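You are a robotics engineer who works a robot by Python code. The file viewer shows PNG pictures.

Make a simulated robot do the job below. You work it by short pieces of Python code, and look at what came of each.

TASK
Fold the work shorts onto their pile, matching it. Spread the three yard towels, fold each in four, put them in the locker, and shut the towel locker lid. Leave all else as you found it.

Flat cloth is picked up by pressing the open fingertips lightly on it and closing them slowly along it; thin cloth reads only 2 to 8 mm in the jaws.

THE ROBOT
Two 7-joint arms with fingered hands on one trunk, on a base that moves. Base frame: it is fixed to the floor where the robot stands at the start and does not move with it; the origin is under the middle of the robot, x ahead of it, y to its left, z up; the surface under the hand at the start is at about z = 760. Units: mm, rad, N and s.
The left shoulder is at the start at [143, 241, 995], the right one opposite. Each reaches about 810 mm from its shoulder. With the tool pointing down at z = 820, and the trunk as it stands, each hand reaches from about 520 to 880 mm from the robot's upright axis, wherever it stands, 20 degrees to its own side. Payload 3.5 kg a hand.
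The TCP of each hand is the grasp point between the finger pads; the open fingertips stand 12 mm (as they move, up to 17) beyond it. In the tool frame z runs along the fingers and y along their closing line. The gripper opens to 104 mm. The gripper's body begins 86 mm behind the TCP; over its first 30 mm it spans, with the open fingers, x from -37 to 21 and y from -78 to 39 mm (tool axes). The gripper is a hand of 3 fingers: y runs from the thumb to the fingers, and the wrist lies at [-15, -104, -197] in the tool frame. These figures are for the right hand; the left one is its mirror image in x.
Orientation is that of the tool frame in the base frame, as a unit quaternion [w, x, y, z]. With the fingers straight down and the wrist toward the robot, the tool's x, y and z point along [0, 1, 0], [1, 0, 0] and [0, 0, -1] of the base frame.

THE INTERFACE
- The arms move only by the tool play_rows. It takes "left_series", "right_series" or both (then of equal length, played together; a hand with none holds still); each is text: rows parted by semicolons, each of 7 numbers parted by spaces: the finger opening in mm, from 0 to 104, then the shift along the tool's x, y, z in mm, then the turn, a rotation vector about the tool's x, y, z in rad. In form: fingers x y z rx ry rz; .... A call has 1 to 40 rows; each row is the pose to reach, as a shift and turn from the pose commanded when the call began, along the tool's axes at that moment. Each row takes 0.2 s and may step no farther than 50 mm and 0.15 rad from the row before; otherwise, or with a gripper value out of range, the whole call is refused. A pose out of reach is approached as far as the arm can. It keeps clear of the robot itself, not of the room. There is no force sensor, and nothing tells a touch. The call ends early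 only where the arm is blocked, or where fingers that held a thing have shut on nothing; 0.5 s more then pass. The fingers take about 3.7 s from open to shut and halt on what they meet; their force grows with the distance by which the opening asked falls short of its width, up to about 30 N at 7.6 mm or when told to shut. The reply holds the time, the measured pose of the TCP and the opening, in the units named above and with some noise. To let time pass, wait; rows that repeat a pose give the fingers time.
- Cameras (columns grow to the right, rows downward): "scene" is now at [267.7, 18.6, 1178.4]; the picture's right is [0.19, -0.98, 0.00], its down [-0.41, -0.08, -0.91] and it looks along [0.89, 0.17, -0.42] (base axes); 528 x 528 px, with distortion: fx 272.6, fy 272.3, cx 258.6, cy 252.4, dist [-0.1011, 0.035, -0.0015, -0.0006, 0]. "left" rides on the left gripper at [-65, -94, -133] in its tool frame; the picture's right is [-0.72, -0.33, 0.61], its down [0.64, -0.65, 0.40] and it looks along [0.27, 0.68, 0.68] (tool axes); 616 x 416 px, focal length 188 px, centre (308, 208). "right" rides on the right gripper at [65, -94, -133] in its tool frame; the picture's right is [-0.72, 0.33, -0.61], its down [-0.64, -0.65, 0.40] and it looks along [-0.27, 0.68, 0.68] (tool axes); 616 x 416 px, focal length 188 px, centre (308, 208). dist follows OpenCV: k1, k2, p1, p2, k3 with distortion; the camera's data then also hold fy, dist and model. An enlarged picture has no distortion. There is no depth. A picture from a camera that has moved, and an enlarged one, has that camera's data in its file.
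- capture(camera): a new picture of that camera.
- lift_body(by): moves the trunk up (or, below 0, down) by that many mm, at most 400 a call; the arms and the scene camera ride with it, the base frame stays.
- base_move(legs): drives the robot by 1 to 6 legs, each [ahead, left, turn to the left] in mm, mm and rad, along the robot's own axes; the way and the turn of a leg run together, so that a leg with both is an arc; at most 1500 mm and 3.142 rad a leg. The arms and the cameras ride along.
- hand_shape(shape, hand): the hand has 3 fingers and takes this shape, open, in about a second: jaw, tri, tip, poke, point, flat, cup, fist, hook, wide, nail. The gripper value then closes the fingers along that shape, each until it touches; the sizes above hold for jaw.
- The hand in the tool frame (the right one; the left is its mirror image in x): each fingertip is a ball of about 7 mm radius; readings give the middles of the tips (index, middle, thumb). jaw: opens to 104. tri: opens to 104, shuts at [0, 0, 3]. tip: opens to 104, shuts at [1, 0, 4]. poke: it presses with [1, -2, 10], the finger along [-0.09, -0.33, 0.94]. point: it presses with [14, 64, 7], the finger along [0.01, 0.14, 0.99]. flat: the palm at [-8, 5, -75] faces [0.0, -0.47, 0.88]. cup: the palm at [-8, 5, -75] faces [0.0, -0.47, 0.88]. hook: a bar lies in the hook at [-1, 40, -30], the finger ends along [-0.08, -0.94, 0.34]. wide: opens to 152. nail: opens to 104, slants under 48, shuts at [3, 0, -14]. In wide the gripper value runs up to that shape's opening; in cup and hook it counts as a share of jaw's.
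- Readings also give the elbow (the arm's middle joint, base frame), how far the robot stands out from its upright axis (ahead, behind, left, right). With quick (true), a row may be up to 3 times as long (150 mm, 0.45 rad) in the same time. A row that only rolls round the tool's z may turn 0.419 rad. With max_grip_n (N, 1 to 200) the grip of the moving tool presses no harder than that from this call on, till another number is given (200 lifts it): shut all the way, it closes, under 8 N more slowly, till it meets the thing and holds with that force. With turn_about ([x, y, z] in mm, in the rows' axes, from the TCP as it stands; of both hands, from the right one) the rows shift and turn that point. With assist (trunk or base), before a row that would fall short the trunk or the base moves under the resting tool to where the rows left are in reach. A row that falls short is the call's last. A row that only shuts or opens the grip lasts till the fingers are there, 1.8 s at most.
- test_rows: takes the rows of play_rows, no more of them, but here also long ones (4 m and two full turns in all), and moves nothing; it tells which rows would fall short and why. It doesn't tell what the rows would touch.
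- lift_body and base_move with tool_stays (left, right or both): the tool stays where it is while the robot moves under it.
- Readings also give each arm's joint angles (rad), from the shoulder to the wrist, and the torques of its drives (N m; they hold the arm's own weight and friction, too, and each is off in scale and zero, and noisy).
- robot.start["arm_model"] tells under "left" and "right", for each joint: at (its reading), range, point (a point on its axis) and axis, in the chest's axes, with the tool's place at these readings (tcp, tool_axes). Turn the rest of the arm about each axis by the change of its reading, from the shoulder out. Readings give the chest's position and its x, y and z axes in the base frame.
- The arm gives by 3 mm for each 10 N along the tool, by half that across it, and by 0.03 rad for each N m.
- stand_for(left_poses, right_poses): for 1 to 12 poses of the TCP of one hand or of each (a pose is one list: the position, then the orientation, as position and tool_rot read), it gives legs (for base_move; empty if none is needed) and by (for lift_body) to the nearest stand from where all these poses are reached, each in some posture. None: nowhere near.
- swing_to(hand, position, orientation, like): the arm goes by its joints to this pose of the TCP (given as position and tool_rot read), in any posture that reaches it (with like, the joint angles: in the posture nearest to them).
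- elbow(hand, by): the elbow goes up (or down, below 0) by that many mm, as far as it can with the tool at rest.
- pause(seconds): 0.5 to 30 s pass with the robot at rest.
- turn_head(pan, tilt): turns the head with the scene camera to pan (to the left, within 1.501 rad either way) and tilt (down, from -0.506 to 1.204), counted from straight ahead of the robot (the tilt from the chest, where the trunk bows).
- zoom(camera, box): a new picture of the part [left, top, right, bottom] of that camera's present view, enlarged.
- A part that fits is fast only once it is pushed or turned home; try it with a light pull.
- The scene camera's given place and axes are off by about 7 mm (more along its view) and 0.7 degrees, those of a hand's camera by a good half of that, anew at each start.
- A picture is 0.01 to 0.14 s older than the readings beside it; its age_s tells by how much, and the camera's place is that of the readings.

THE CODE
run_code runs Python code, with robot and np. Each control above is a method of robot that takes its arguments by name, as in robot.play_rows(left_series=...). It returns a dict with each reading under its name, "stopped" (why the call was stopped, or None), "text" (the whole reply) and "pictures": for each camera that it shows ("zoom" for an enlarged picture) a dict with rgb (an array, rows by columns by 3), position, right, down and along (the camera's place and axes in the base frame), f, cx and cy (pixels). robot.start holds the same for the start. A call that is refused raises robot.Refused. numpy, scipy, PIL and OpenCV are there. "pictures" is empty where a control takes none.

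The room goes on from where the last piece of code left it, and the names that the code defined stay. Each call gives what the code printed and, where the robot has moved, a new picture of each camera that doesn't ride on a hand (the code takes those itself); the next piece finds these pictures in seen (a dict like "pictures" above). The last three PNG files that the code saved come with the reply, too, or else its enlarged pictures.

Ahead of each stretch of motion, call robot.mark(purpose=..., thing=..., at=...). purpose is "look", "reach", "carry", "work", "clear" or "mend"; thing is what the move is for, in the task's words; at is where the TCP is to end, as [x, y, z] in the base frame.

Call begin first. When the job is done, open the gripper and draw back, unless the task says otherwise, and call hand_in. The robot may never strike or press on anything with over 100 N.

Request:
begin()

```text
The code runs in /workdir/runs/start0.
time_s: 0.0
left_position: [497.1, 273.2, 1191.6]
left_tool_rot: [0.001, 0.707, 0.707, -0.001]
left_grip_width: 103.8
left_shape: jaw
left_fingertips: [[-7.3, 58.3, 3.7], [11.7, 59.6, 4.1], [0.4, -58.8, 1.5]]
left_joint angles: [2.845, 0.801, -1.442, 1.47, 1.74, -1.911, 0.712]
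left_joint torques: [7.21, -2.73, 2.14, -1.41, -0.47, 0.62, 0.0]
left_elbow: [279.0, 437.0, 1181.0]
right_position: [532.9, -193.9, 1131.4]
right_tool_rot: [0.0, 0.707, 0.707, 0.0]
right_grip_width: 103.5
right_shape: jaw
right_fingertips: [[5.7, 57.9, 2.8], [-10.3, 58.8, 4.3], [0.1, -58.6, 1.5]]
right_joint angles: [2.683, 0.698, -1.424, 1.627, 1.674, -1.785, 0.948]
right_joint torques: [8.41, -1.4, 3.59, -1.78, -0.36, 0.43, -0.05]
right_elbow: [321.0, -413.0, 1170.0]
trunk travel left (down, up): [-96.0, 658.0]
robot x, y, heading: [-1.1, -2.8, 0.002]
stands out: [610.0, 240.0, 510.0, 480.0]
chest position: [124.2, 0.0, 1001.7]
chest axes: [[0.9386, 0.0, -0.345], [0.0, 1.0, 0.0], [0.345, 0.0, 0.9386]]
head pan, tilt: [0.188, 0.431]
at 0 s; pictures: scene
```

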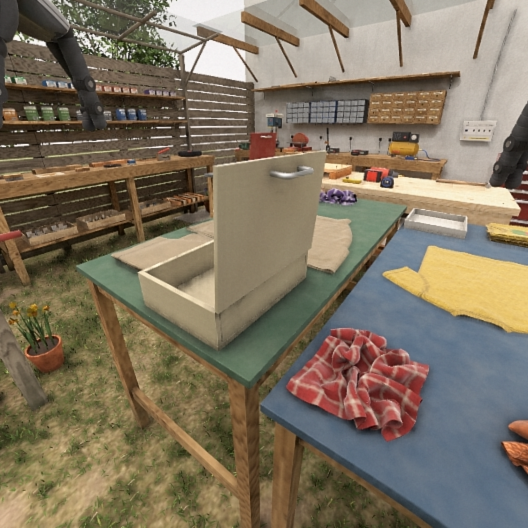

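```python
from PIL import Image
import json
print(robot.start.keys())
print(robot.start['text'])
print(robot.start['arm_model'])
p=robot.start['pictures']['scene']
print({k:v for k,v in p.items() if k!='rgb'})
r=robot.capture(camera='left'); Image.fromarray(r['pictures']['left']['rgb']).save('l.png')
r=robot.capture(camera='right'); Image.fromarray(r['pictures']['right']['rgb']).save('r.png')
r=robot.capture(camera='scene'); Image.fromarray(r['pictures']['scene']['rgb']).resize((1056,1056),Image.LANCZOS).save('s.png')
```

```text
dict_keys(['stopped', 'text', 'time_s', 'left_position', 'left_tool_rot', 'left_grip_width', 'left_shape', 'left_fingertips', 'left_joint angles', 'left_joint torques', 'left_elbow', 'right_position', 'right_tool_rot', 'right_grip_width', 'right_shape', 'right_fingertips', 'right_joint angles', 'right_joint torques', 'right_elbow', 'trunk travel left (down, up)', 'robot x, y, heading', 'stands out', 'chest position', 'chest axes', 'head pan, tilt', 'pictures', 'arm_model'])
time_s: 0.0
left_position: [497.1, 273.2, 1191.6]
left_tool_rot: [0.001, 0.707, 0.707, -0.001]
left_grip_width: 103.8
left_shape: jaw
left_fingertips: [[-7.3, 58.3, 3.7], [11.7, 59.6, 4.1], [0.4, -58.8, 1.5]]
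left_joint angles: [2.845, 0.801, -1.442, 1.47, 1.74, -1.911, 0.712]
left_joint torques: [7.21, -2.73, 2.14, -1.41, -0.47, 0.62, 0.0]
left_elbow: [279.0, 437.0, 1181.0]
right_position: [532.9, -193.9, 1131.4]
right_tool_rot: [0.0, 0.707, 0.707, 0.0]
right_grip_width: 103.5
right_shape: jaw
right_fingertips: [[5.7, 57.9, 2.8], [-10.3, 58.8, 4.3], [0.1, -58.6, 1.5]]
right_joint angles: [2.683, 0.698, -1.424, 1.627, 1.674, -1.785, 0.948]
right_joint torques: [8.41, -1.4, 3.59, -1.78, -0.36, 0.43, -0.05]
right_elbow: [321.0, -413.0, 1170.0]
trunk travel left (down, up): [-96.0, 658.0]
robot x, y, heading: [-1.1, -2.8, 0.002]
stands out: [610.0, 240.0, 510.0, 480.0]
chest position: [124.2, 0.0, 1001.7]
chest axes: [[0.9386, 0.0, -0.345], [0.0, 1.0, 0.0], [0.345, 0.0, 0.9386]]
head pan, tilt: [0.188, 0.431]
{'left': {'at': [2.84558, 0.80111, -1.44234, 1.47027, 1.74044, -1.91201, 0.71227], 'range': [[-1.15192, 2.96706], [-0.40143, 2.56563], [-2.56563, 2.56563], [0.03491, 2.51327], [-2.86234, 2.86234], [-2.00713, 2.00713], [-3.00197, 3.00197]], 'point': [[20.0, 173.5, 0.0], [20.0, 240.5, 0.0], [38.4, 305.5, 60.2], [83.7, 437.3, 221.4], [98.6, 405.0, 308.0], [118.6, 288.7, 456.0], [164.8, 288.6, 426.2]], 'axis': [[0.0, -1.0, 0.0], [-0.9565, 0.0, 0.2918], [-0.2031, -0.7181, -0.6656], [0.9754, -0.0891, -0.2014], [-0.1052, 0.6146, -0.7818], [-0.3553, -0.7575, -0.5477], [-0.8401, 0.0018, 0.5425]], 'slides': [False, False, False, False, False, False, False], 'tcp': [284.5, 273.2, 306.8], 'tool_axes': [[0.0011, 1.0, -0.0017], [0.9388, -0.0004, 0.3444], [0.3444, -0.002, -0.9388]]}, 'right': {'at': [2.68292, 0.69778, -1.42332, 1.62717, 1.67307, -1.786, 0.94702], 'range': [[-1.15192, 2.96706], [-0.40143, 2.56563], [-2.56563, 2.56563], [0.03491, 2.51327], [-2.86234, 2.86234], [-2.00713, 2.00713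], [-3.00197, 3.00197]], 'point': [[20.0, -173.5, 0.0], [20.0, -240.5, 0.0], [50.7, -298.7, 62.2], [126.6, -412.5, 225.5], [148.2, -359.1, 299.2], [172.9, -209.0, 411.9], [219.1, -209.0, 382.0]], 'axis': [[0.0, -1.0, 0.0], [0.8966, 0.0, -0.4428], [0.3393, -0.6425, 0.6871], [-0.9287, -0.1126, 0.3534], [0.1303, 0.793, 0.5951], [0.4403, -0.5841, 0.6819], [0.8401, -0.0002, -0.5425]], 'slides': [False, False, False, False, False, False, False], 'tcp': [338.9, -193.9, 262.7], 'tool_axes': [[0.0001, 1.0, -0.0001], [0.9388, -0.0001, 0.3444], [0.3444, -0.0002, -0.9388]]}}
{'position': array([ 267.7,   18.6, 1178.4]), 'right': array([ 0.1868, -0.9824,  0.    ]), 'down': array([-0.4112, -0.0782, -0.9082]), 'along': array([ 0.8922,  0.1697, -0.4186]), 'f': 272.6, 'cx': 258.6, 'cy': 252.4, 'fy': 272.3, 'dist': array([-0.1011,  0.035 , -0.0015, -0.0006,  0.    ]), 'model': 'radial', 'age_s': 0.047}
at 0 s; pictures: l.png, r.png, s.png
```

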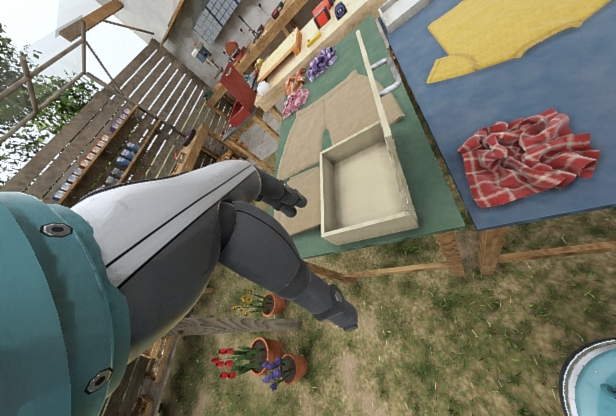

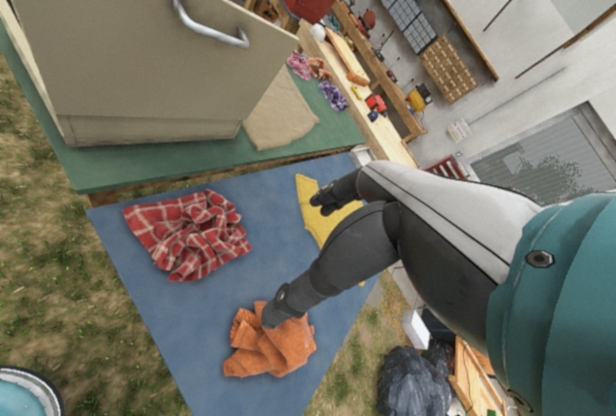

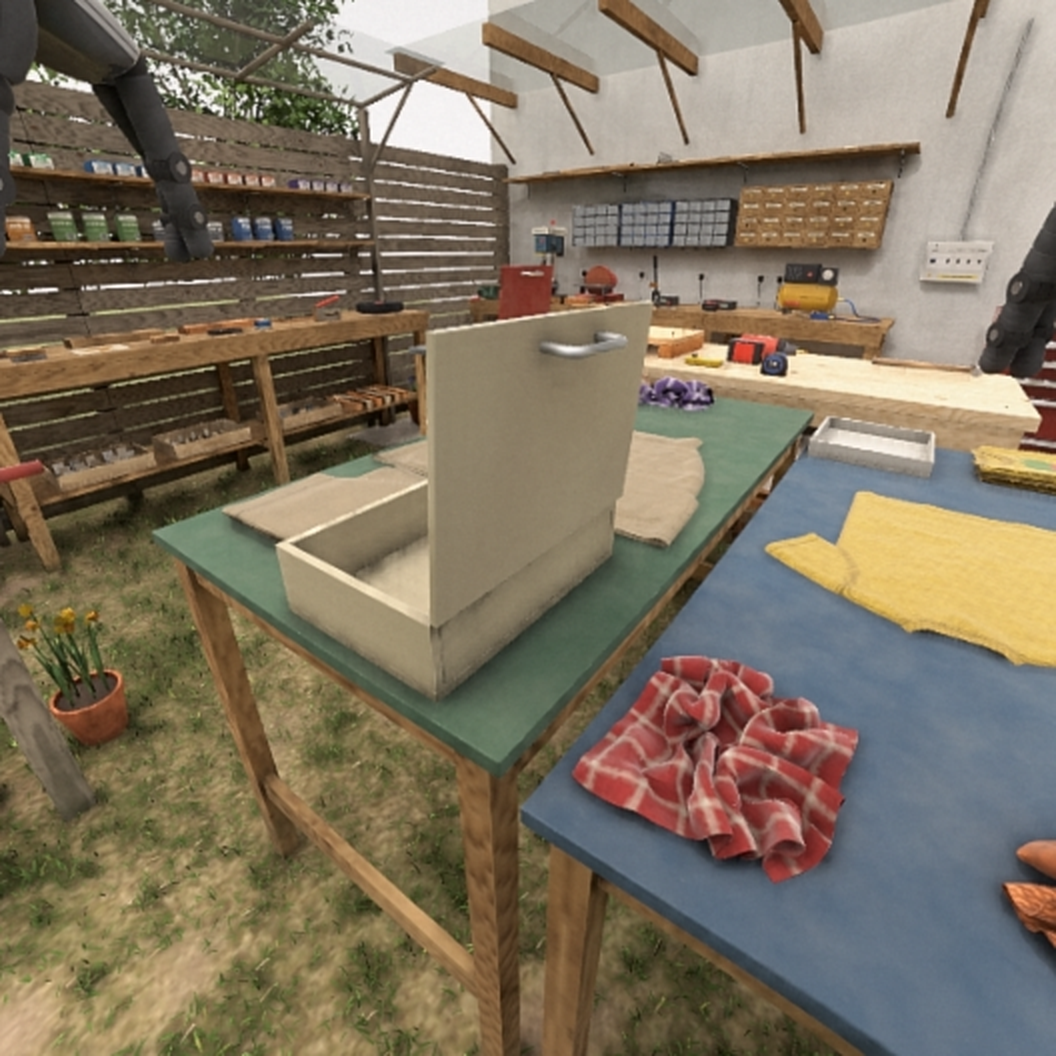

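```python
import cv2
def sv(r,name,scale=1):
    pics=r['pictures']; k=list(pics.keys())[0]
    im=Image.fromarray(pics[k]['rgb'])
    if scale!=1: im=im.resize((int(im.width*scale),int(im.height*scale)),Image.LANCZOS)
    im.save(name); return pics[k]
a=sv(robot.zoom(camera='scene',box=[290,150,410,270]),'a.png')
print(a['rgb'].shape)
b=sv(robot.zoom(camera='left',box=[250,0,450,250]),'b.png')
c=sv(robot.zoom(camera='scene',box=[378,180,528,330]),'c.png')
print({k:v for k,v in a.items() if k!='rgb'})
```

```text
(528, 528, 3)
{'position': array([ 267.7,   18.6, 1178.4]), 'right': array([ 0.1868, -0.9824,  0.    ]), 'down': array([-0.4112, -0.0782, -0.9082]), 'along': array([ 0.8922,  0.1697, -0.4186]), 'f': 1138.2, 'cx': -131.5, 'cy': 448.2, 'age_s': 0.047}
at 0 s; pictures: a.png, b.png, c.png
```

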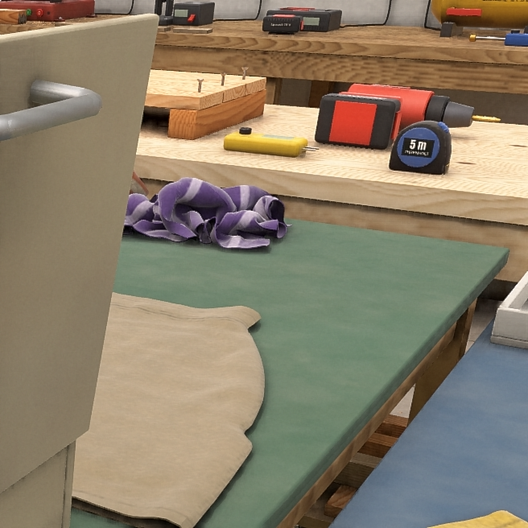

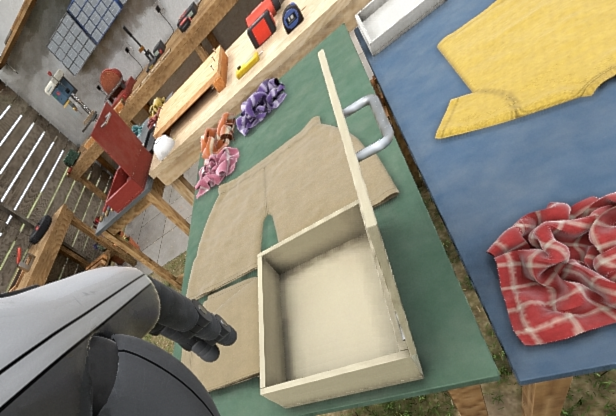

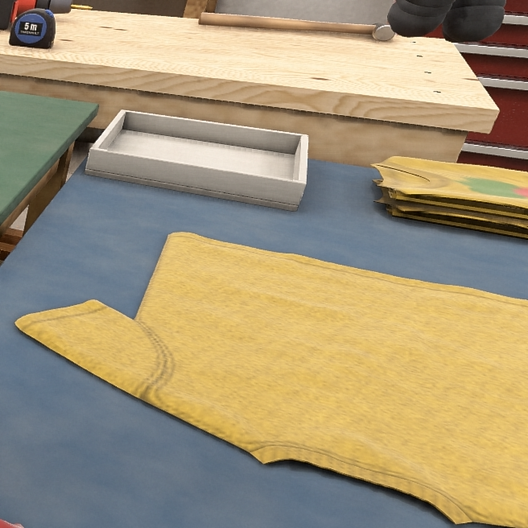

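```python
from scipy.spatial.transform import Rotation as Rot
def ray(p,u,v):
    fx=p['f']; fy=p.get('fy',fx)
    if 'dist' in p and p['dist'] is not None:
        K=np.array([[fx,0,p['cx']],[0,fy,p['cy']],[0,0,1.]])
        q=cv2.undistortPointsIter(np.array([[[u,v]]],float),K,np.array(p['dist'],float),None,None,(cv2.TERM_CRITERIA_COUNT|cv2.TERM_CRITERIA_EPS,50,1e-9))[0,0]
        x,y=q
    else: x=(u-p['cx'])/fx; y=(v-p['cy'])/fy
    d=np.array(p['along'])+x*np.array(p['right'])+y*np.array(p['down'])
    return d/np.linalg.norm(d)
def hit(p,u,v,z=760):
    d=ray(p,u,v); o=np.array(p['position']); return o+d*(z-o[2])/d[2]
def proj(p,P):
    P=np.asarray(P,float); D=P-np.array(p['position'])
    X=D@np.array(p['right']);Y=D@np.array(p['down']);Z=D@np.array(p['along'])
    Zs=np.where(Z>1,Z,np.nan); x=X/Zs;y=Y/Zs
    if 'dist' in p and p['dist'] is not None:
        k1,k2,p1,p2,k3=p['dist']; r2=x*x+y*y
        g=1+k1*r2+k2*r2*r2+k3*r2**3
        x,y=x*g+2*p1*x*y+p2*(r2+2*x*x), y*g+p1*(r2+2*y*y)+2*p2*x*y
    return np.stack([x*p['f']+p['cx'],y*p.get('fy',p['f'])+p['cy']],-1)
def tri(obs):
    A=np.zeros((3,3));b=np.zeros(3)
    for p,u,v in obs:
        d=ray(p,u,v);M=np.eye(3)-np.outer(d,d);A+=M;b+=M@np.array(p['position'])
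    X=np.linalg.solve(A,b)
    return X,[np.round(proj(p,X)-[u,v],1) for p,u,v in obs]
def cap(c='scene'): return robot.capture(camera=c)['pictures'][c]
def zoom(box,c='scene'): return robot.zoom(camera=c,box=[int(round(x)) for x in box])['pictures']['zoom']
def save(p,name,scale=1):
    im=Image.fromarray(p['rgb'] if isinstance(p,dict) else p)
    if scale!=1: im=im.resize((int(im.width*scale),int(im.height*scale)),Image.LANCZOS)
    im.save(name)
S0=cap(); L0=cap('left'); R0=cap('right')
for n,uv in dict(gn=(249,386),gl=(76,267),gf=(407,207),bn=(260,405)).items(): print(n,hit(S0,*uv).round())
robot.mark(purpose='look',thing='the floor beside the green table',at=[497,273,1192])
r=robot.turn_head(pan=1.1,tilt=0.6)
S1=cap(); save(S1,'s1.png',2)
```

```text
gn [592.  98. 760.]
gl [925. 776. 760.]
gf [1967. -569.  760.]
bn [558.  71. 760.]
at 2 s; pictures: scene, s1.png
```

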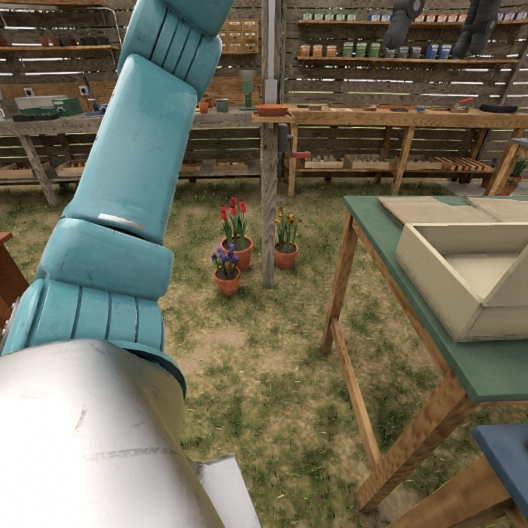

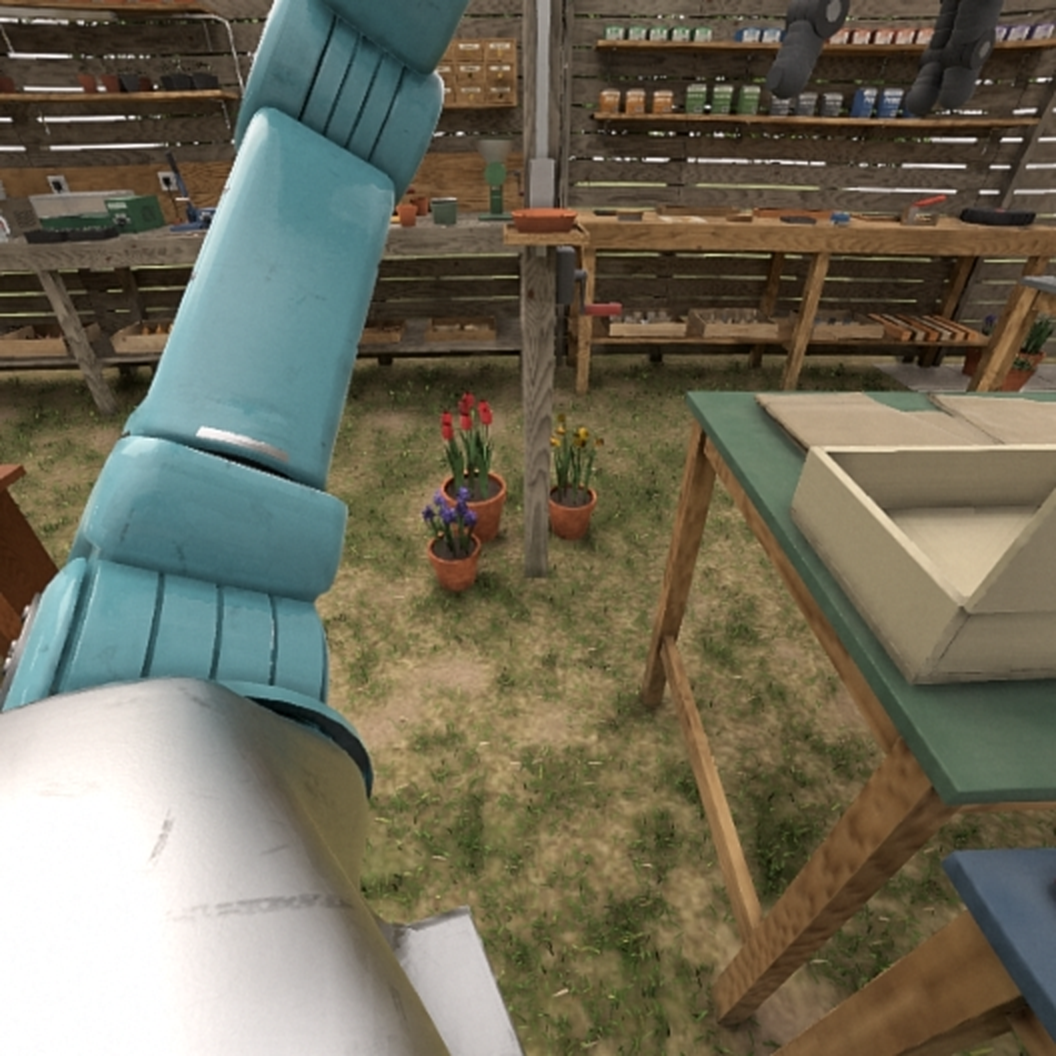

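```python
print(S1['position'],S1['along'])
for n,uv in dict(post=(268,288),potY=(286,268),potB=(228,294),potR=(240,270),legL=(326,353),legN=(366,512),bench1=(291,196),bench2=(394,195),bench3=(55,206),rt=(487,197)).items(): print(n,hit(S1,*uv,z=0).round())
print(tri([(S0,76,267),(S1,344,196.5)]))
print(tri([(S0,249,386),(S1,472,395)]))
def ortho(p,x0,x1,y0,y1,z=760,res=2):
    # image with x up, y left
    xs=np.arange(x1,x0,-res); ys=np.arange(y1,y0,-res)
    X,Y=np.meshgrid(xs,ys,indexing='ij')
    uv=proj(p,np.stack([X,Y,np.full_like(X,z,dtype=float)],-1)).astype(np.float32)
    uv=np.nan_to_num(uv,nan=-10)
    return cv2.remap(p['rgb'],uv[...,0],uv[...,1],cv2.INTER_CUBIC)
def grid(im,x0,x1,y0,y1,res,step):
    im=im.copy()
    for x in np.arange(np.ceil(x0/step)*step,x1,step):
        v=int((x1-x)/res); cv2.line(im,(0,v),(im.shape[1],v),(255,255,0),1); cv2.putText(im,str(int(x)),(2,v-2),0,0.4,(255,255,255),1)
    for y in np.arange(np.ceil(y0/step)*step,y1,step):
        u=int((y1-y)/res); cv2.line(im,(u,0),(u,im.shape[0]),(255,255,0),1); cv2.putText(im,str(int(y)),(u+2,12),0,0.4,(255,255,255),1)
    return im
B=(-1500,4000,-1000,4500)
save(grid(ortho(S1,*B,z=0,res=6),*B,6,500),'a.png')
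save(grid(ortho(L0,*B,z=0,res=6),*B,6,500),'b.png')
save(grid(ortho(S0,*B,z=0,res=6),*B,6,500),'c.png')
```

```text
[ 213.1   84.7 1162. ] [ 0.3758  0.7348 -0.5646]
post [ 857. 1213.    0.]
potY [1069. 1338.    0.]
potB [ 610. 1277.    0.]
potR [ 774. 1464.    0.]
legL [881. 655.   0.]
legN [615. 102.   0.]
bench1 [1798. 2407.    0.]
bench2 [2881. 1923.    0.]
bench3 [-559. 3375.    0.]
rt [3895. 1396.    0.]
(array([925.12745618, 777.56911579, 764.52756494]), [array([-0.8, -1.2]), array([0.1, 1.3])])
(array([626.12072041, 109.38770637, 722.04873098]), [array([-1.7, -2.4]), array([0.6, 3.7])])
at 2 s; pictures: a.png, b.png, c.png
```

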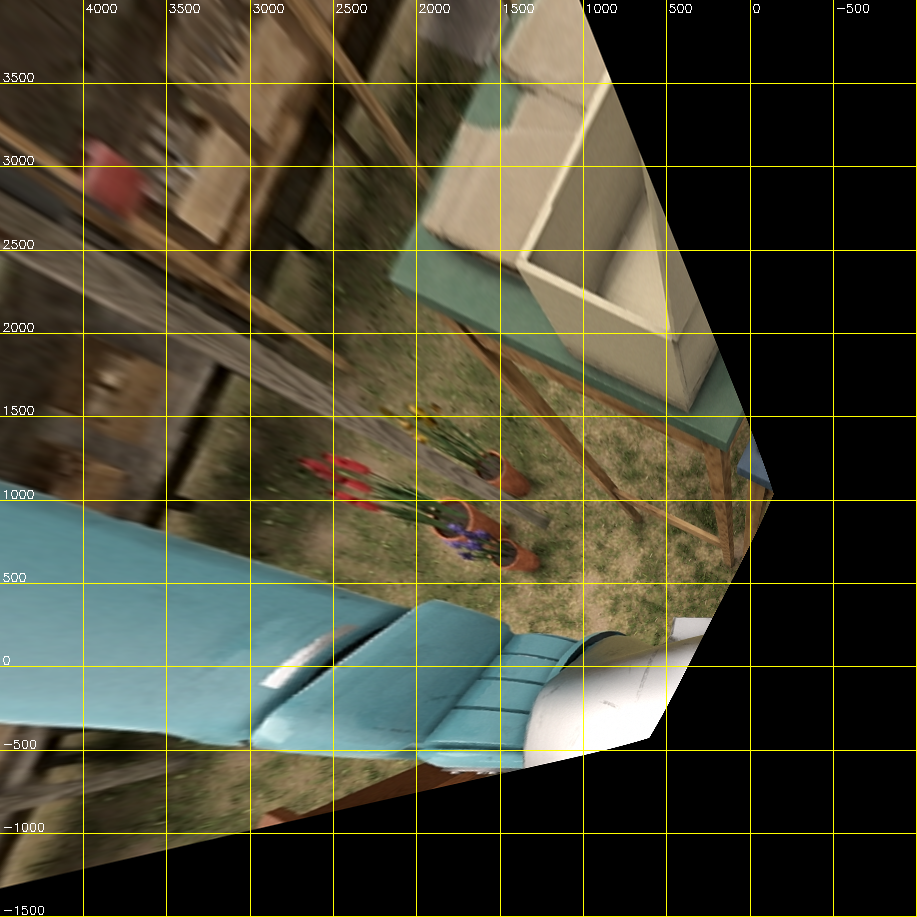

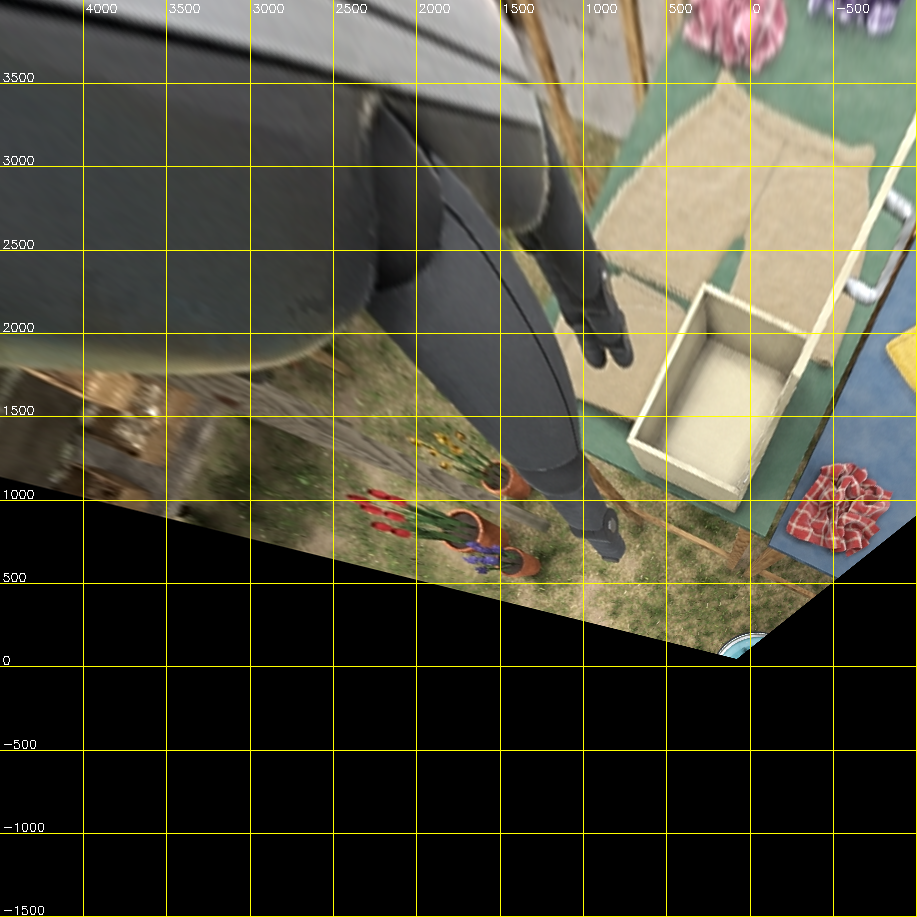

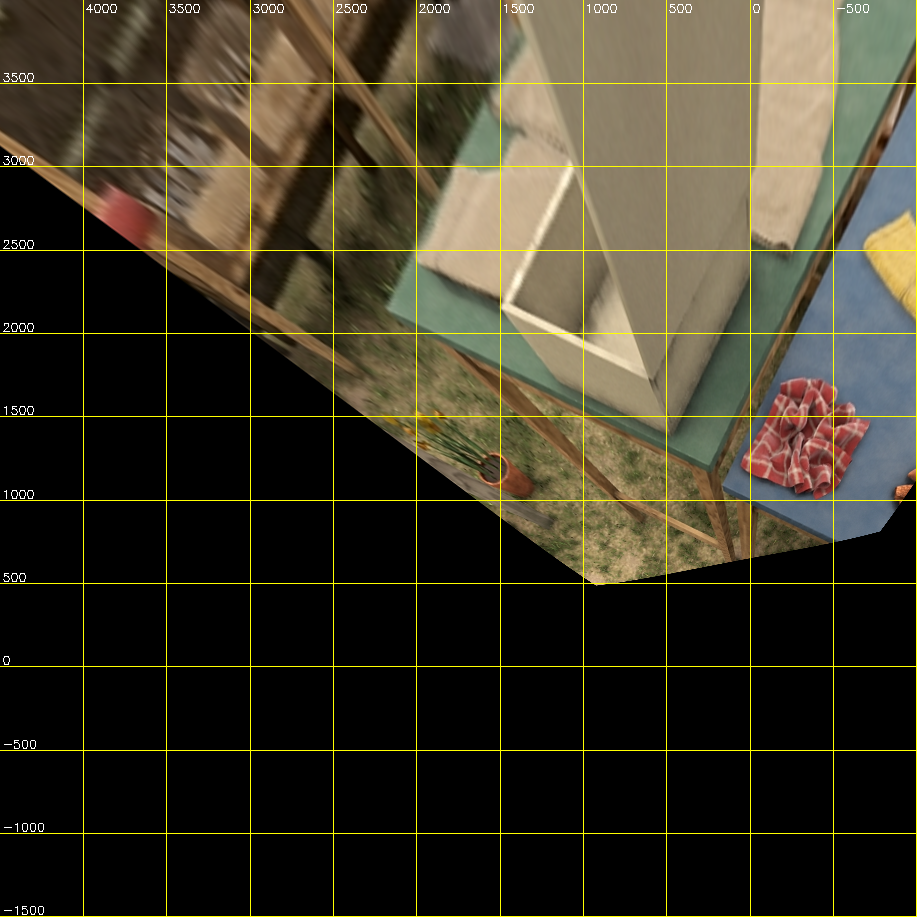

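```python
print(tri([(S0,19,234),(S1,309,154.5)]))
robot.mark(purpose='look',thing='the way round the post to the green table',at=[497,273,1192])
r=robot.turn_head(pan=1.5,tilt=0.55)
S2=cap(); save(S2,'s1.png',2)
```

```text
(array([1099.47682453, 1240.47363634,  789.29470214]), [array([-1.1, -1.3]), array([0.2, 1.3])])
at 3 s; pictures: scene, s1.png
```

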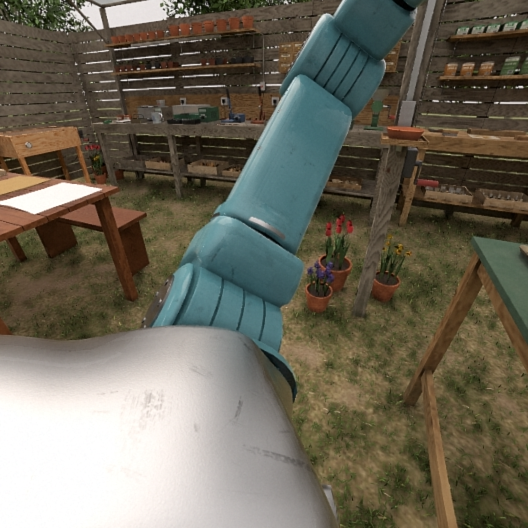

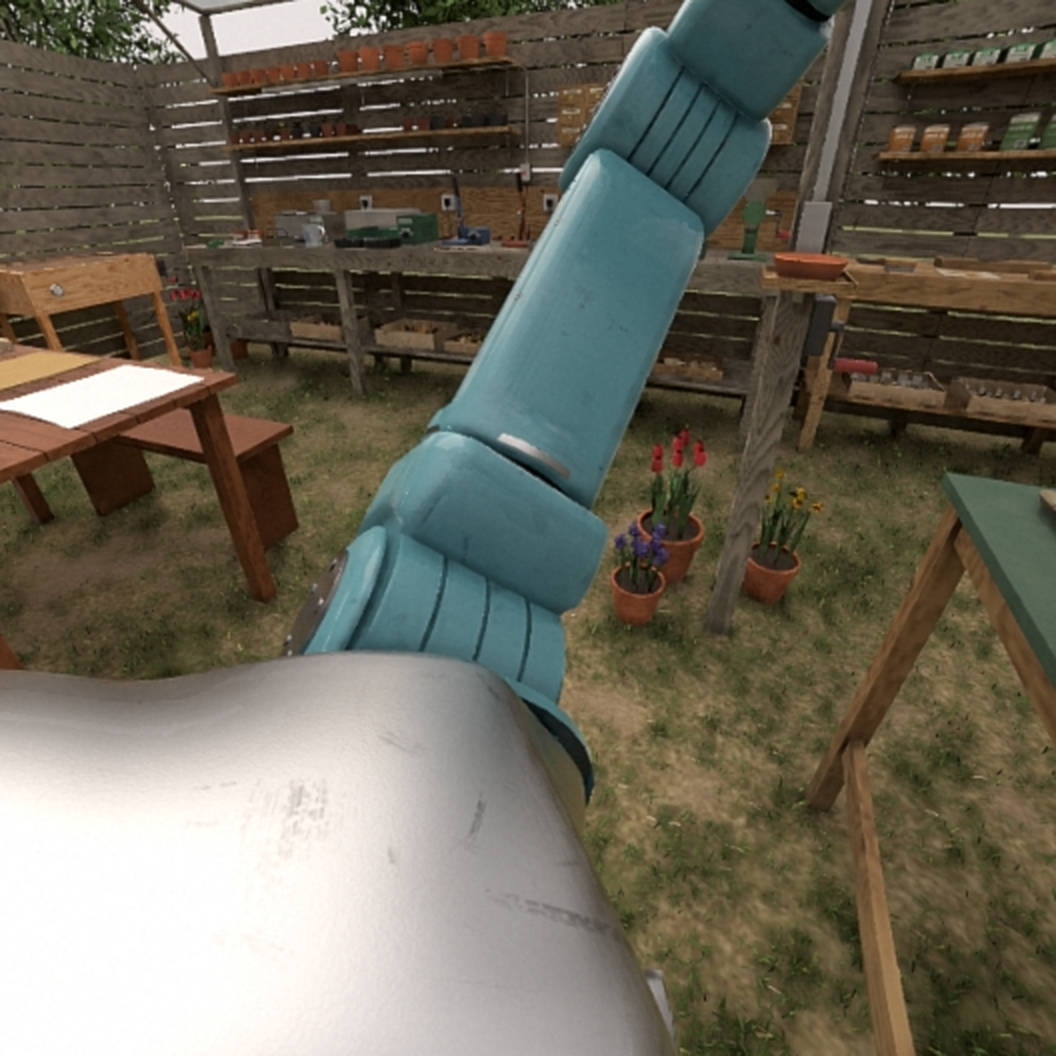

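```python
U=np.array([0.9,-0.436,0]);U/=np.linalg.norm(U);N=np.array([-U[1],U[0],0])
def un(P): return np.round([P@U,P@N,P[2]])
for n,uv,z in [('tleg',(133,300),0),('tcorner',(117,189),740),('bench',(148,263),0),('benchtop',(146,214),450),('potB',(318,311),0),('potR',(335,290),0),('post',(360,316),0),('potY',(383,300),0),('b1',(402,224),0),('b2',(179,197),0),('tleg2',(8,333),0),('saucer',(405,135),950)]:
    P=hit(S2,*uv,z=z);print(n,P.round(),un(P))
P,e=tri([(S2,405,130),(S1,272,107)]);print(P,un(P),e)
B=(-1500,3000,-500,4000)
save(grid(ortho(S2,*B,z=0,res=5),*B,5,500),'a.png')
```

```text
tleg [-542. 1461.    0.] [-1125.  1079.     0.]
tcorner [-443. 1453.  740.] [-1032.  1114.   740.]
bench [-560. 1896.    0.] [-1331.  1463.     0.]
benchtop [-454. 1805.  450.] [-1196.  1426.   450.]
potB [ 626. 1284.    0.] [   3. 1428.    0.]
potR [ 792. 1472.    0.] [  71. 1670.    0.]
post [ 869. 1219.    0.] [ 251. 1476.    0.]
potY [1076. 1345.    0.] [ 382. 1679.    0.]
b1 [1811. 2439.    0.] [ 567. 2985.    0.]
b2 [-581. 3381.    0.] [-1997.  2790.     0.]
tleg2 [-1194.  1204.     0.] [-1599.   563.     0.]
saucer [1165. 1715.  950.] [ 301. 2051.  950.]
[ 886.87900503 1268.63048774 1028.47754519] [ 245. 1528. 1028.] [array([-0.1,  0.4]), array([-0. , -0.4])]
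at 3 s; pictures: a.png
```

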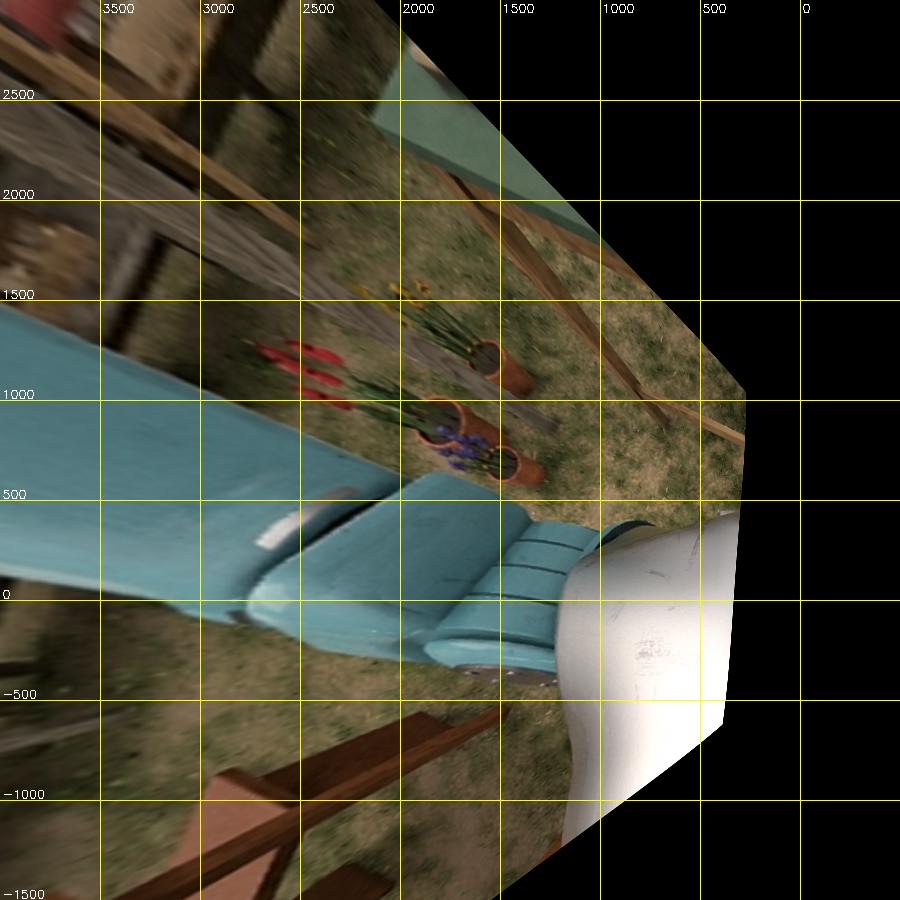

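```python
ST={}
def upd(r):
    for k,v in r.items():
        if k not in('pictures','text'): ST[k]=v
    if r.get('stopped'): print('STOPPED:',r['stopped'])
    return r
upd(robot.start)
def wrap(a): return (a+np.pi)%(2*np.pi)-np.pi
def leg_to(p0,p1):
    d=np.array(p1[:2])-np.array(p0[:2]); h=p0[2]; th=wrap(p1[2]-h)
    c,s=np.cos(h),np.sin(h); dl=np.array([c*d[0]+s*d[1],-s*d[0]+c*d[1]])
    if abs(th)<1e-4: return [float(dl[0]),float(dl[1]),0.]
    V=np.array([[np.sin(th),-(1-np.cos(th))],[1-np.cos(th),np.sin(th)]])/th
    a=np.linalg.solve(V,dl); return [float(a[0]),float(a[1]),float(th)]
def W(u,n,z=0): return u*U+n*N+np.array([0,0,z])
HU=np.arctan2(U[1],U[0]);HN=HU+np.pi/2
def drive(wps,**k):
    p=list(ST['robot x, y, heading']);legs=[]
    for w in wps: legs.append(leg_to(p,w));p=w
    print(np.round(legs,2)); r=upd(robot.base_move(legs=legs,**k)); print(ST['robot x, y, heading'],'want',np.round(p,3)); return r
def wp(u,n,h): P=W(u,n); return [P[0],P[1],h]
robot.mark(purpose='reach',thing='the work shorts on the green table',at=[100,1500,1400])
r=upd(robot.lift_body(by=250)); print(r['text'])
upd(robot.turn_head(pan=-0.3,tilt=0.65))
r=drive([wp(-330,350,1.25),wp(-540,1000,HN)])
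S=cap();save(S,'s1.png',2)
```

```text
time_s: 6.6
left_position: [497.9, 273.6, 1440.9]
left_tool_rot: [0.001, 0.707, 0.707, -0.002]
left_grip_width: 103.8
left_shape: jaw
left_fingertips: [[-7.3, 58.3, 3.7], [11.7, 59.6, 4.1], [0.4, -58.8, 1.5]]
left_joint angles: [2.239, 0.578, -1.016, 1.145, 1.286, -2.007, 0.49]
left_joint torques: [10.83, -1.7, 1.9, -0.17, -0.29, 0.62, -0.03]
left_elbow: [269.0, 385.0, 1406.0]
right_position: [533.8, -194.1, 1380.6]
right_tool_rot: [-0.001, 0.707, 0.707, -0.001]
right_grip_width: 103.5
right_shape: jaw
right_fingertips: [[5.7, 57.9, 2.8], [-10.3, 58.8, 4.3], [0.1, -58.6, 1.5]]
right_joint angles: [2.04, 0.449, -0.942, 1.276, 1.164, -1.963, 0.668]
right_joint torques: [12.28, -0.02, 2.95, 0.61, -0.21, 0.52, -0.05]
right_elbow: [310.0, -351.0, 1368.0]
trunk travel left (down, up): [-346.0, 408.0]
robot x, y, heading: [-1.0, -2.8, 0.002]
stands out: [610.0, 240.0, 460.0, 430.0]
chest position: [34.1, 0.0, 1251.1]
chest axes: [[0.9956, 0.0, -0.0942], [0.0, 1.0, 0.0], [0.0942, 0.0, 0.9956]]
head pan, tilt: [1.499, 0.55]
[[ 1.6486e+02  4.8921e+02  1.2500e+00]
 [ 6.6276e+02  1.6735e+02 -1.3000e-01]]
[-52.0, 1141.4, 1.107] want [-4.999800e+01  1.135386e+03  1.120000e+00]
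at 16 s; pictures: scene, s1.png
```

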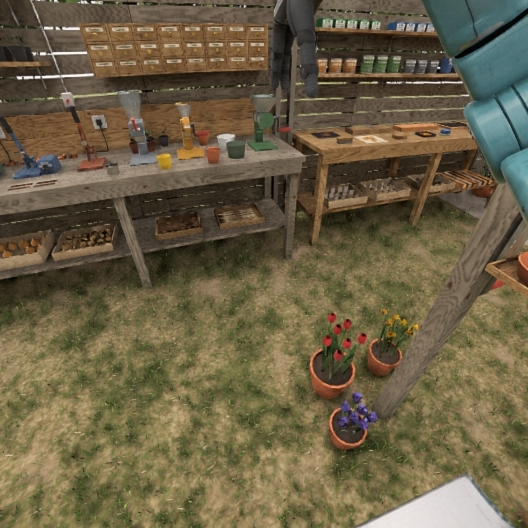

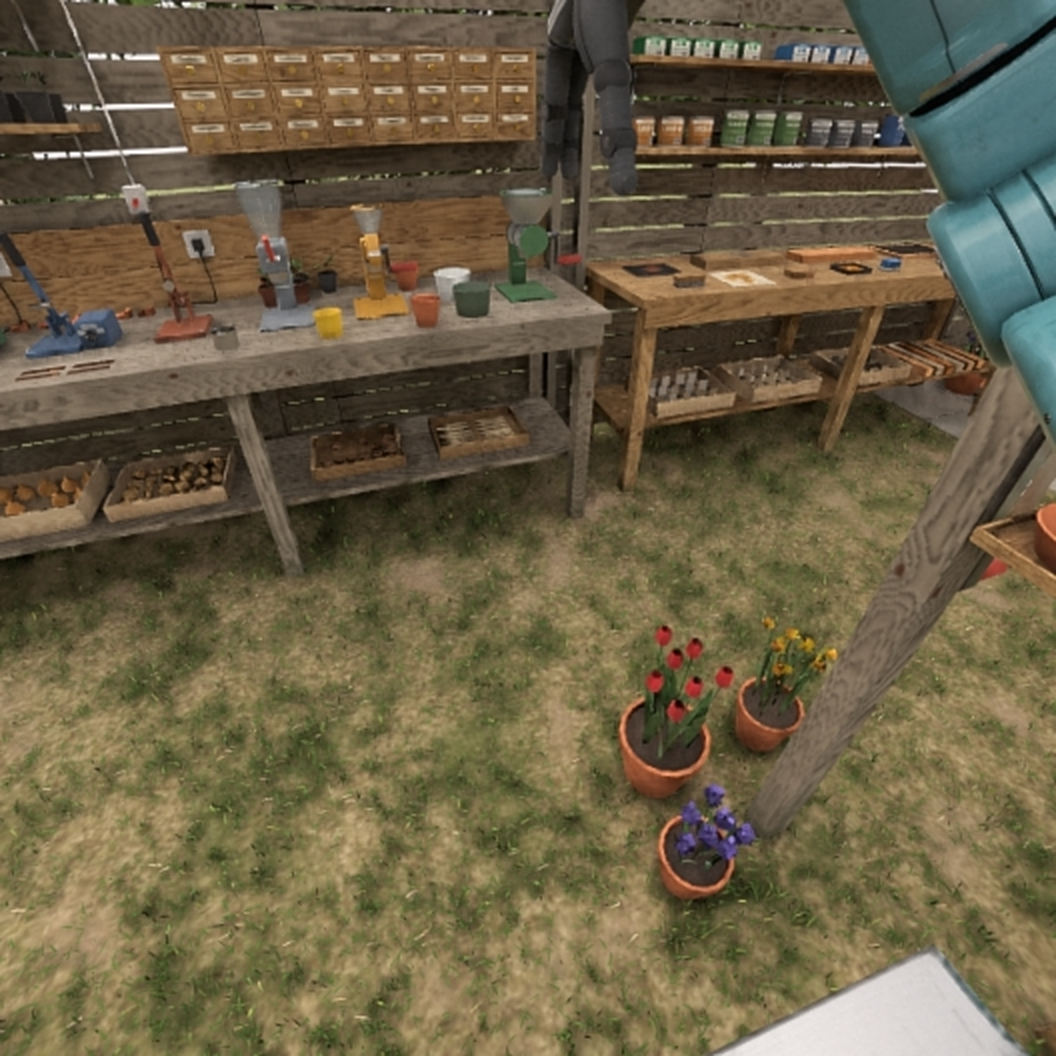

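```python
S3=S
print(S['position'],S['along'])
for n,uv,z in [('potB',(348,440),0),('potR',(329,388),0),('post',(384,411),0),('potY',(381,368),0),('b1',(289,259),0),('b2',(147,288),0),('b3',(314,245),0),('b4',(412,225),0),('btop',(305,157),900),('base',(468,475),300)]:
    P=hit(S,*uv,z=z);print(n,P.round(),un(P))
robot.mark(purpose='look',thing='the room over the way',at=[100,1500,1400])
upd(robot.turn_head(pan=-0.6,tilt=0.0))
S4=cap();save(S4,'s1.png',2)
save(cap('right'),'r.png',1.5)
```

```text
[  36.6 1256.7 1415.4] [ 0.5495  0.5775 -0.6037]
potB [ 631. 1280.    0.] [  10. 1427.    0.]
potR [ 775. 1491.    0.] [  47. 1680.    0.]
post [ 872. 1223.    0.] [ 251. 1481.    0.]
potY [1079. 1349.   -0.] [ 383. 1685.   -0.]
b1 [1446. 2370.    0.] [ 268. 2763.    0.]
b2 [ 419. 2864.    0.] [-871. 2760.    0.]
b3 [1760. 2348.    0.] [ 561. 2881.    0.]
b4 [2789. 1860.    0.] [1699. 2890.    0.]
btop [1359. 2244.  900.] [ 245. 2612.  900.]
base [703. 929. 300.] [ 228. 1143.  300.]
at 17 s; pictures: scene, s1.png, r.png
```

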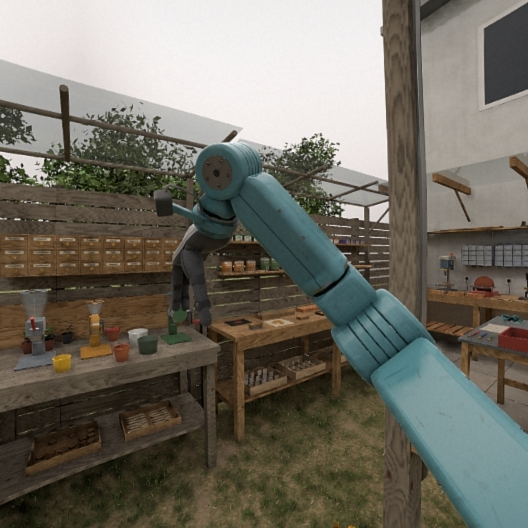

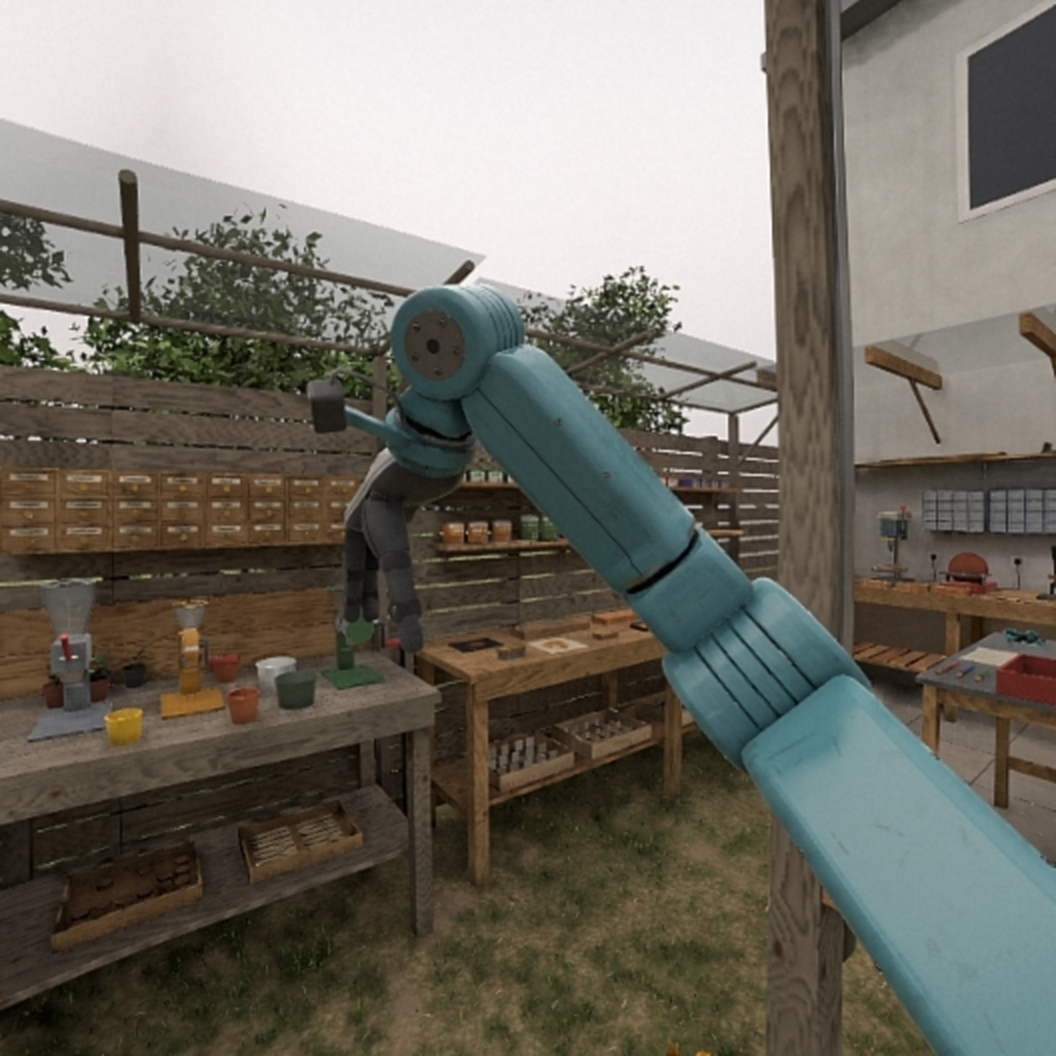

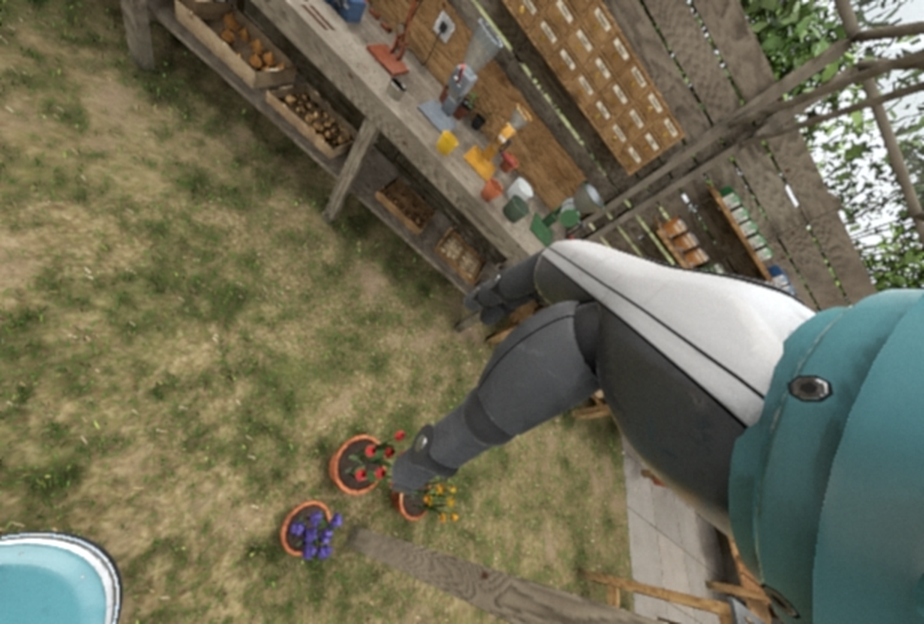

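```python
np.set_printoptions(suppress=True,precision=3,linewidth=150)
robot.mark(purpose='reach',thing='the work shorts on the green table',at=[1550,480,1400])
upd(robot.turn_head(pan=0.0,tilt=0.8))
r=drive([wp(-540,1750,HN),wp(0,2300,HU),wp(620,2300,HU),wp(1200,1680,HN-np.pi)])
S5=cap();save(S5,'s1.png',2)
print(r['text'])
```

```text
[[745.25   0.3    0.01]
 [856.08   7.85  -1.57]
 [620.     0.     0.  ]
 [942.48 -31.42  -1.57]]
[1788.2, 1006.9, -2.06] want [1812.393  988.753   -2.022]
time_s: 35.2
left_position: [1796.9, 441.4, 1441.8]
left_tool_rot: [-0.001, 0.97, -0.242, -0.003]
left_grip_width: 103.8
left_shape: jaw
left_fingertips: [[-7.3, 58.3, 3.7], [11.7, 59.6, 4.1], [0.4, -58.8, 1.5]]
left_joint angles: [2.239, 0.578, -1.016, 1.147, 1.288, -2.007, 0.492]
left_joint torques: [10.39, -1.6, 1.92, -0.07, -0.31, 0.69, -0.01]
left_elbow: [2002.0, 590.0, 1407.0]
right_position: [1367.3, 628.9, 1381.5]
right_tool_rot: [-0.001, 0.97, -0.242, 0.0]
right_grip_width: 103.8
right_shape: jaw
right_fingertips: [[5.7, 57.9, 2.8], [-10.3, 58.8, 4.3], [0.1, -58.6, 1.5]]
right_joint angles: [2.042, 0.449, -0.944, 1.276, 1.164, -1.963, 0.668]
right_joint torques: [11.81, 0.44, 3.16, 0.9, -0.26, 0.51, -0.01]
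right_elbow: [1334.0, 899.0, 1369.0]
trunk travel left (down, up): [-345.0, 409.0]
robot x, y, heading: [1788.2, 1006.9, -2.06]
stands out: [610.0, 240.0, 460.0, 430.0]
chest position: [1773.2, 978.5, 1251.2]
chest axes: [[-0.4677, -0.8789, -0.0937], [0.8828, -0.4698, 0.0], [-0.0441, -0.0827, 0.9956]]
head pan, tilt: [-0.002, 0.799]
cut short: leg 2, 4
at 35 s; pictures: scene, s1.png
```

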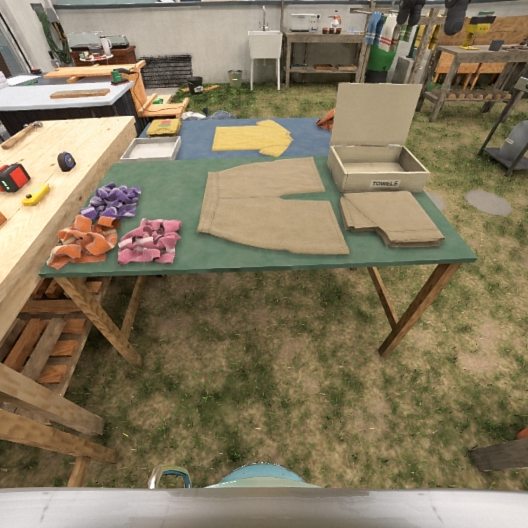

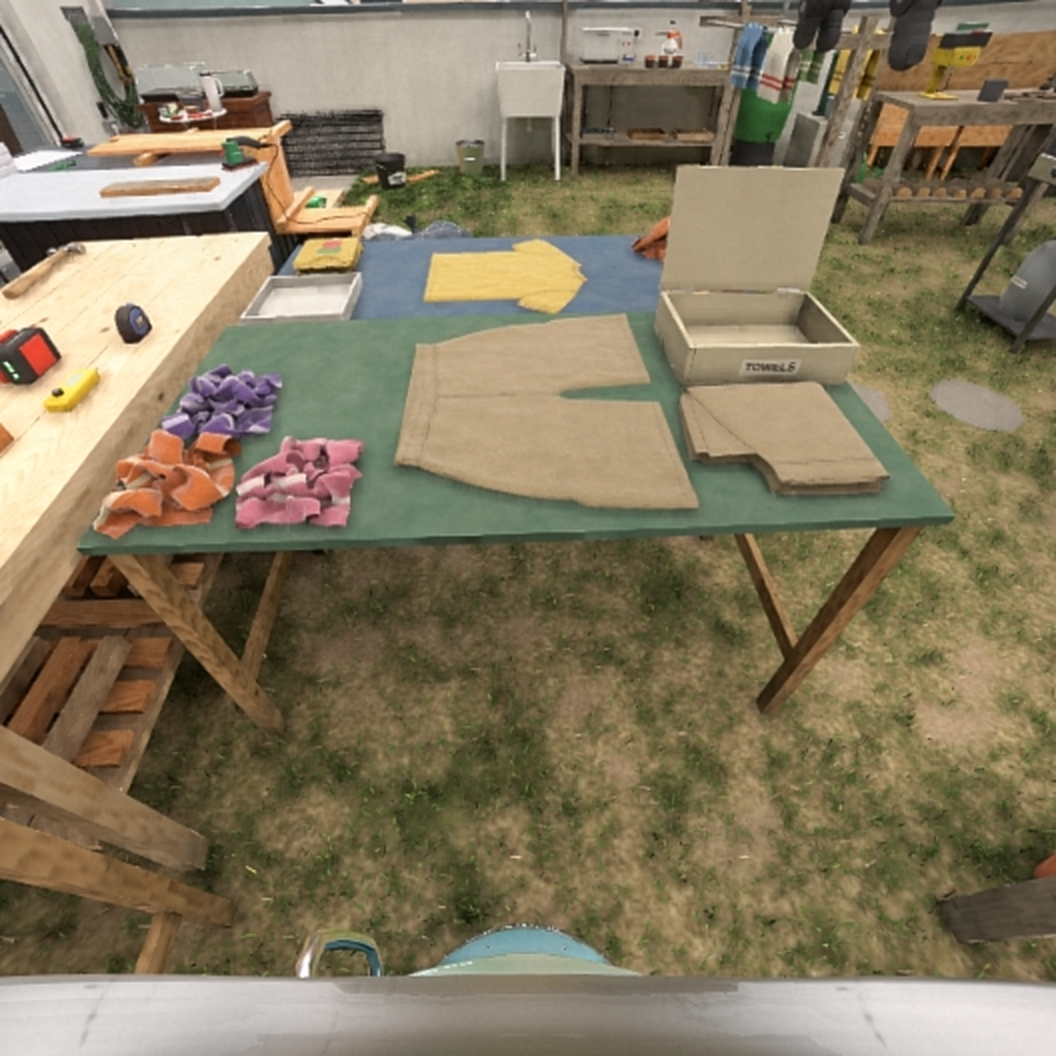

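```python
Z1=zoom([330,175,455,265]); save(Z1,'a.png',2); print(Z1['rgb'].shape)
Z2=zoom([185,130,365,270]); save(Z2,'b.png',2)
Z3=zoom([35,160,195,290]); save(Z3,'c.png',2)
for uv in [(39,274),(476.5,258),(113,163)]: P=hit(S5,*uv);print(P.round(),un(P))
print(tri([(S0,76,267),(S1,344,196.5),(S2,472,236.5),(S5,476.5,258)]))
```

```text
(528, 528, 3)
[2096.   89.  760.] [1848.  994.  760.]
[788. 708. 760.] [400. 981. 760.]
[1783. -573.  760.] [1854.  261.  760.]
(array([859.981, 717.753, 804.06 ]), [array([-4.7, -1.3]), array([-0.5,  0. ]), array([2.5, 1.9]), array([-2.2,  0.3])])
at 35 s; pictures: a.png, b.png, c.png
```

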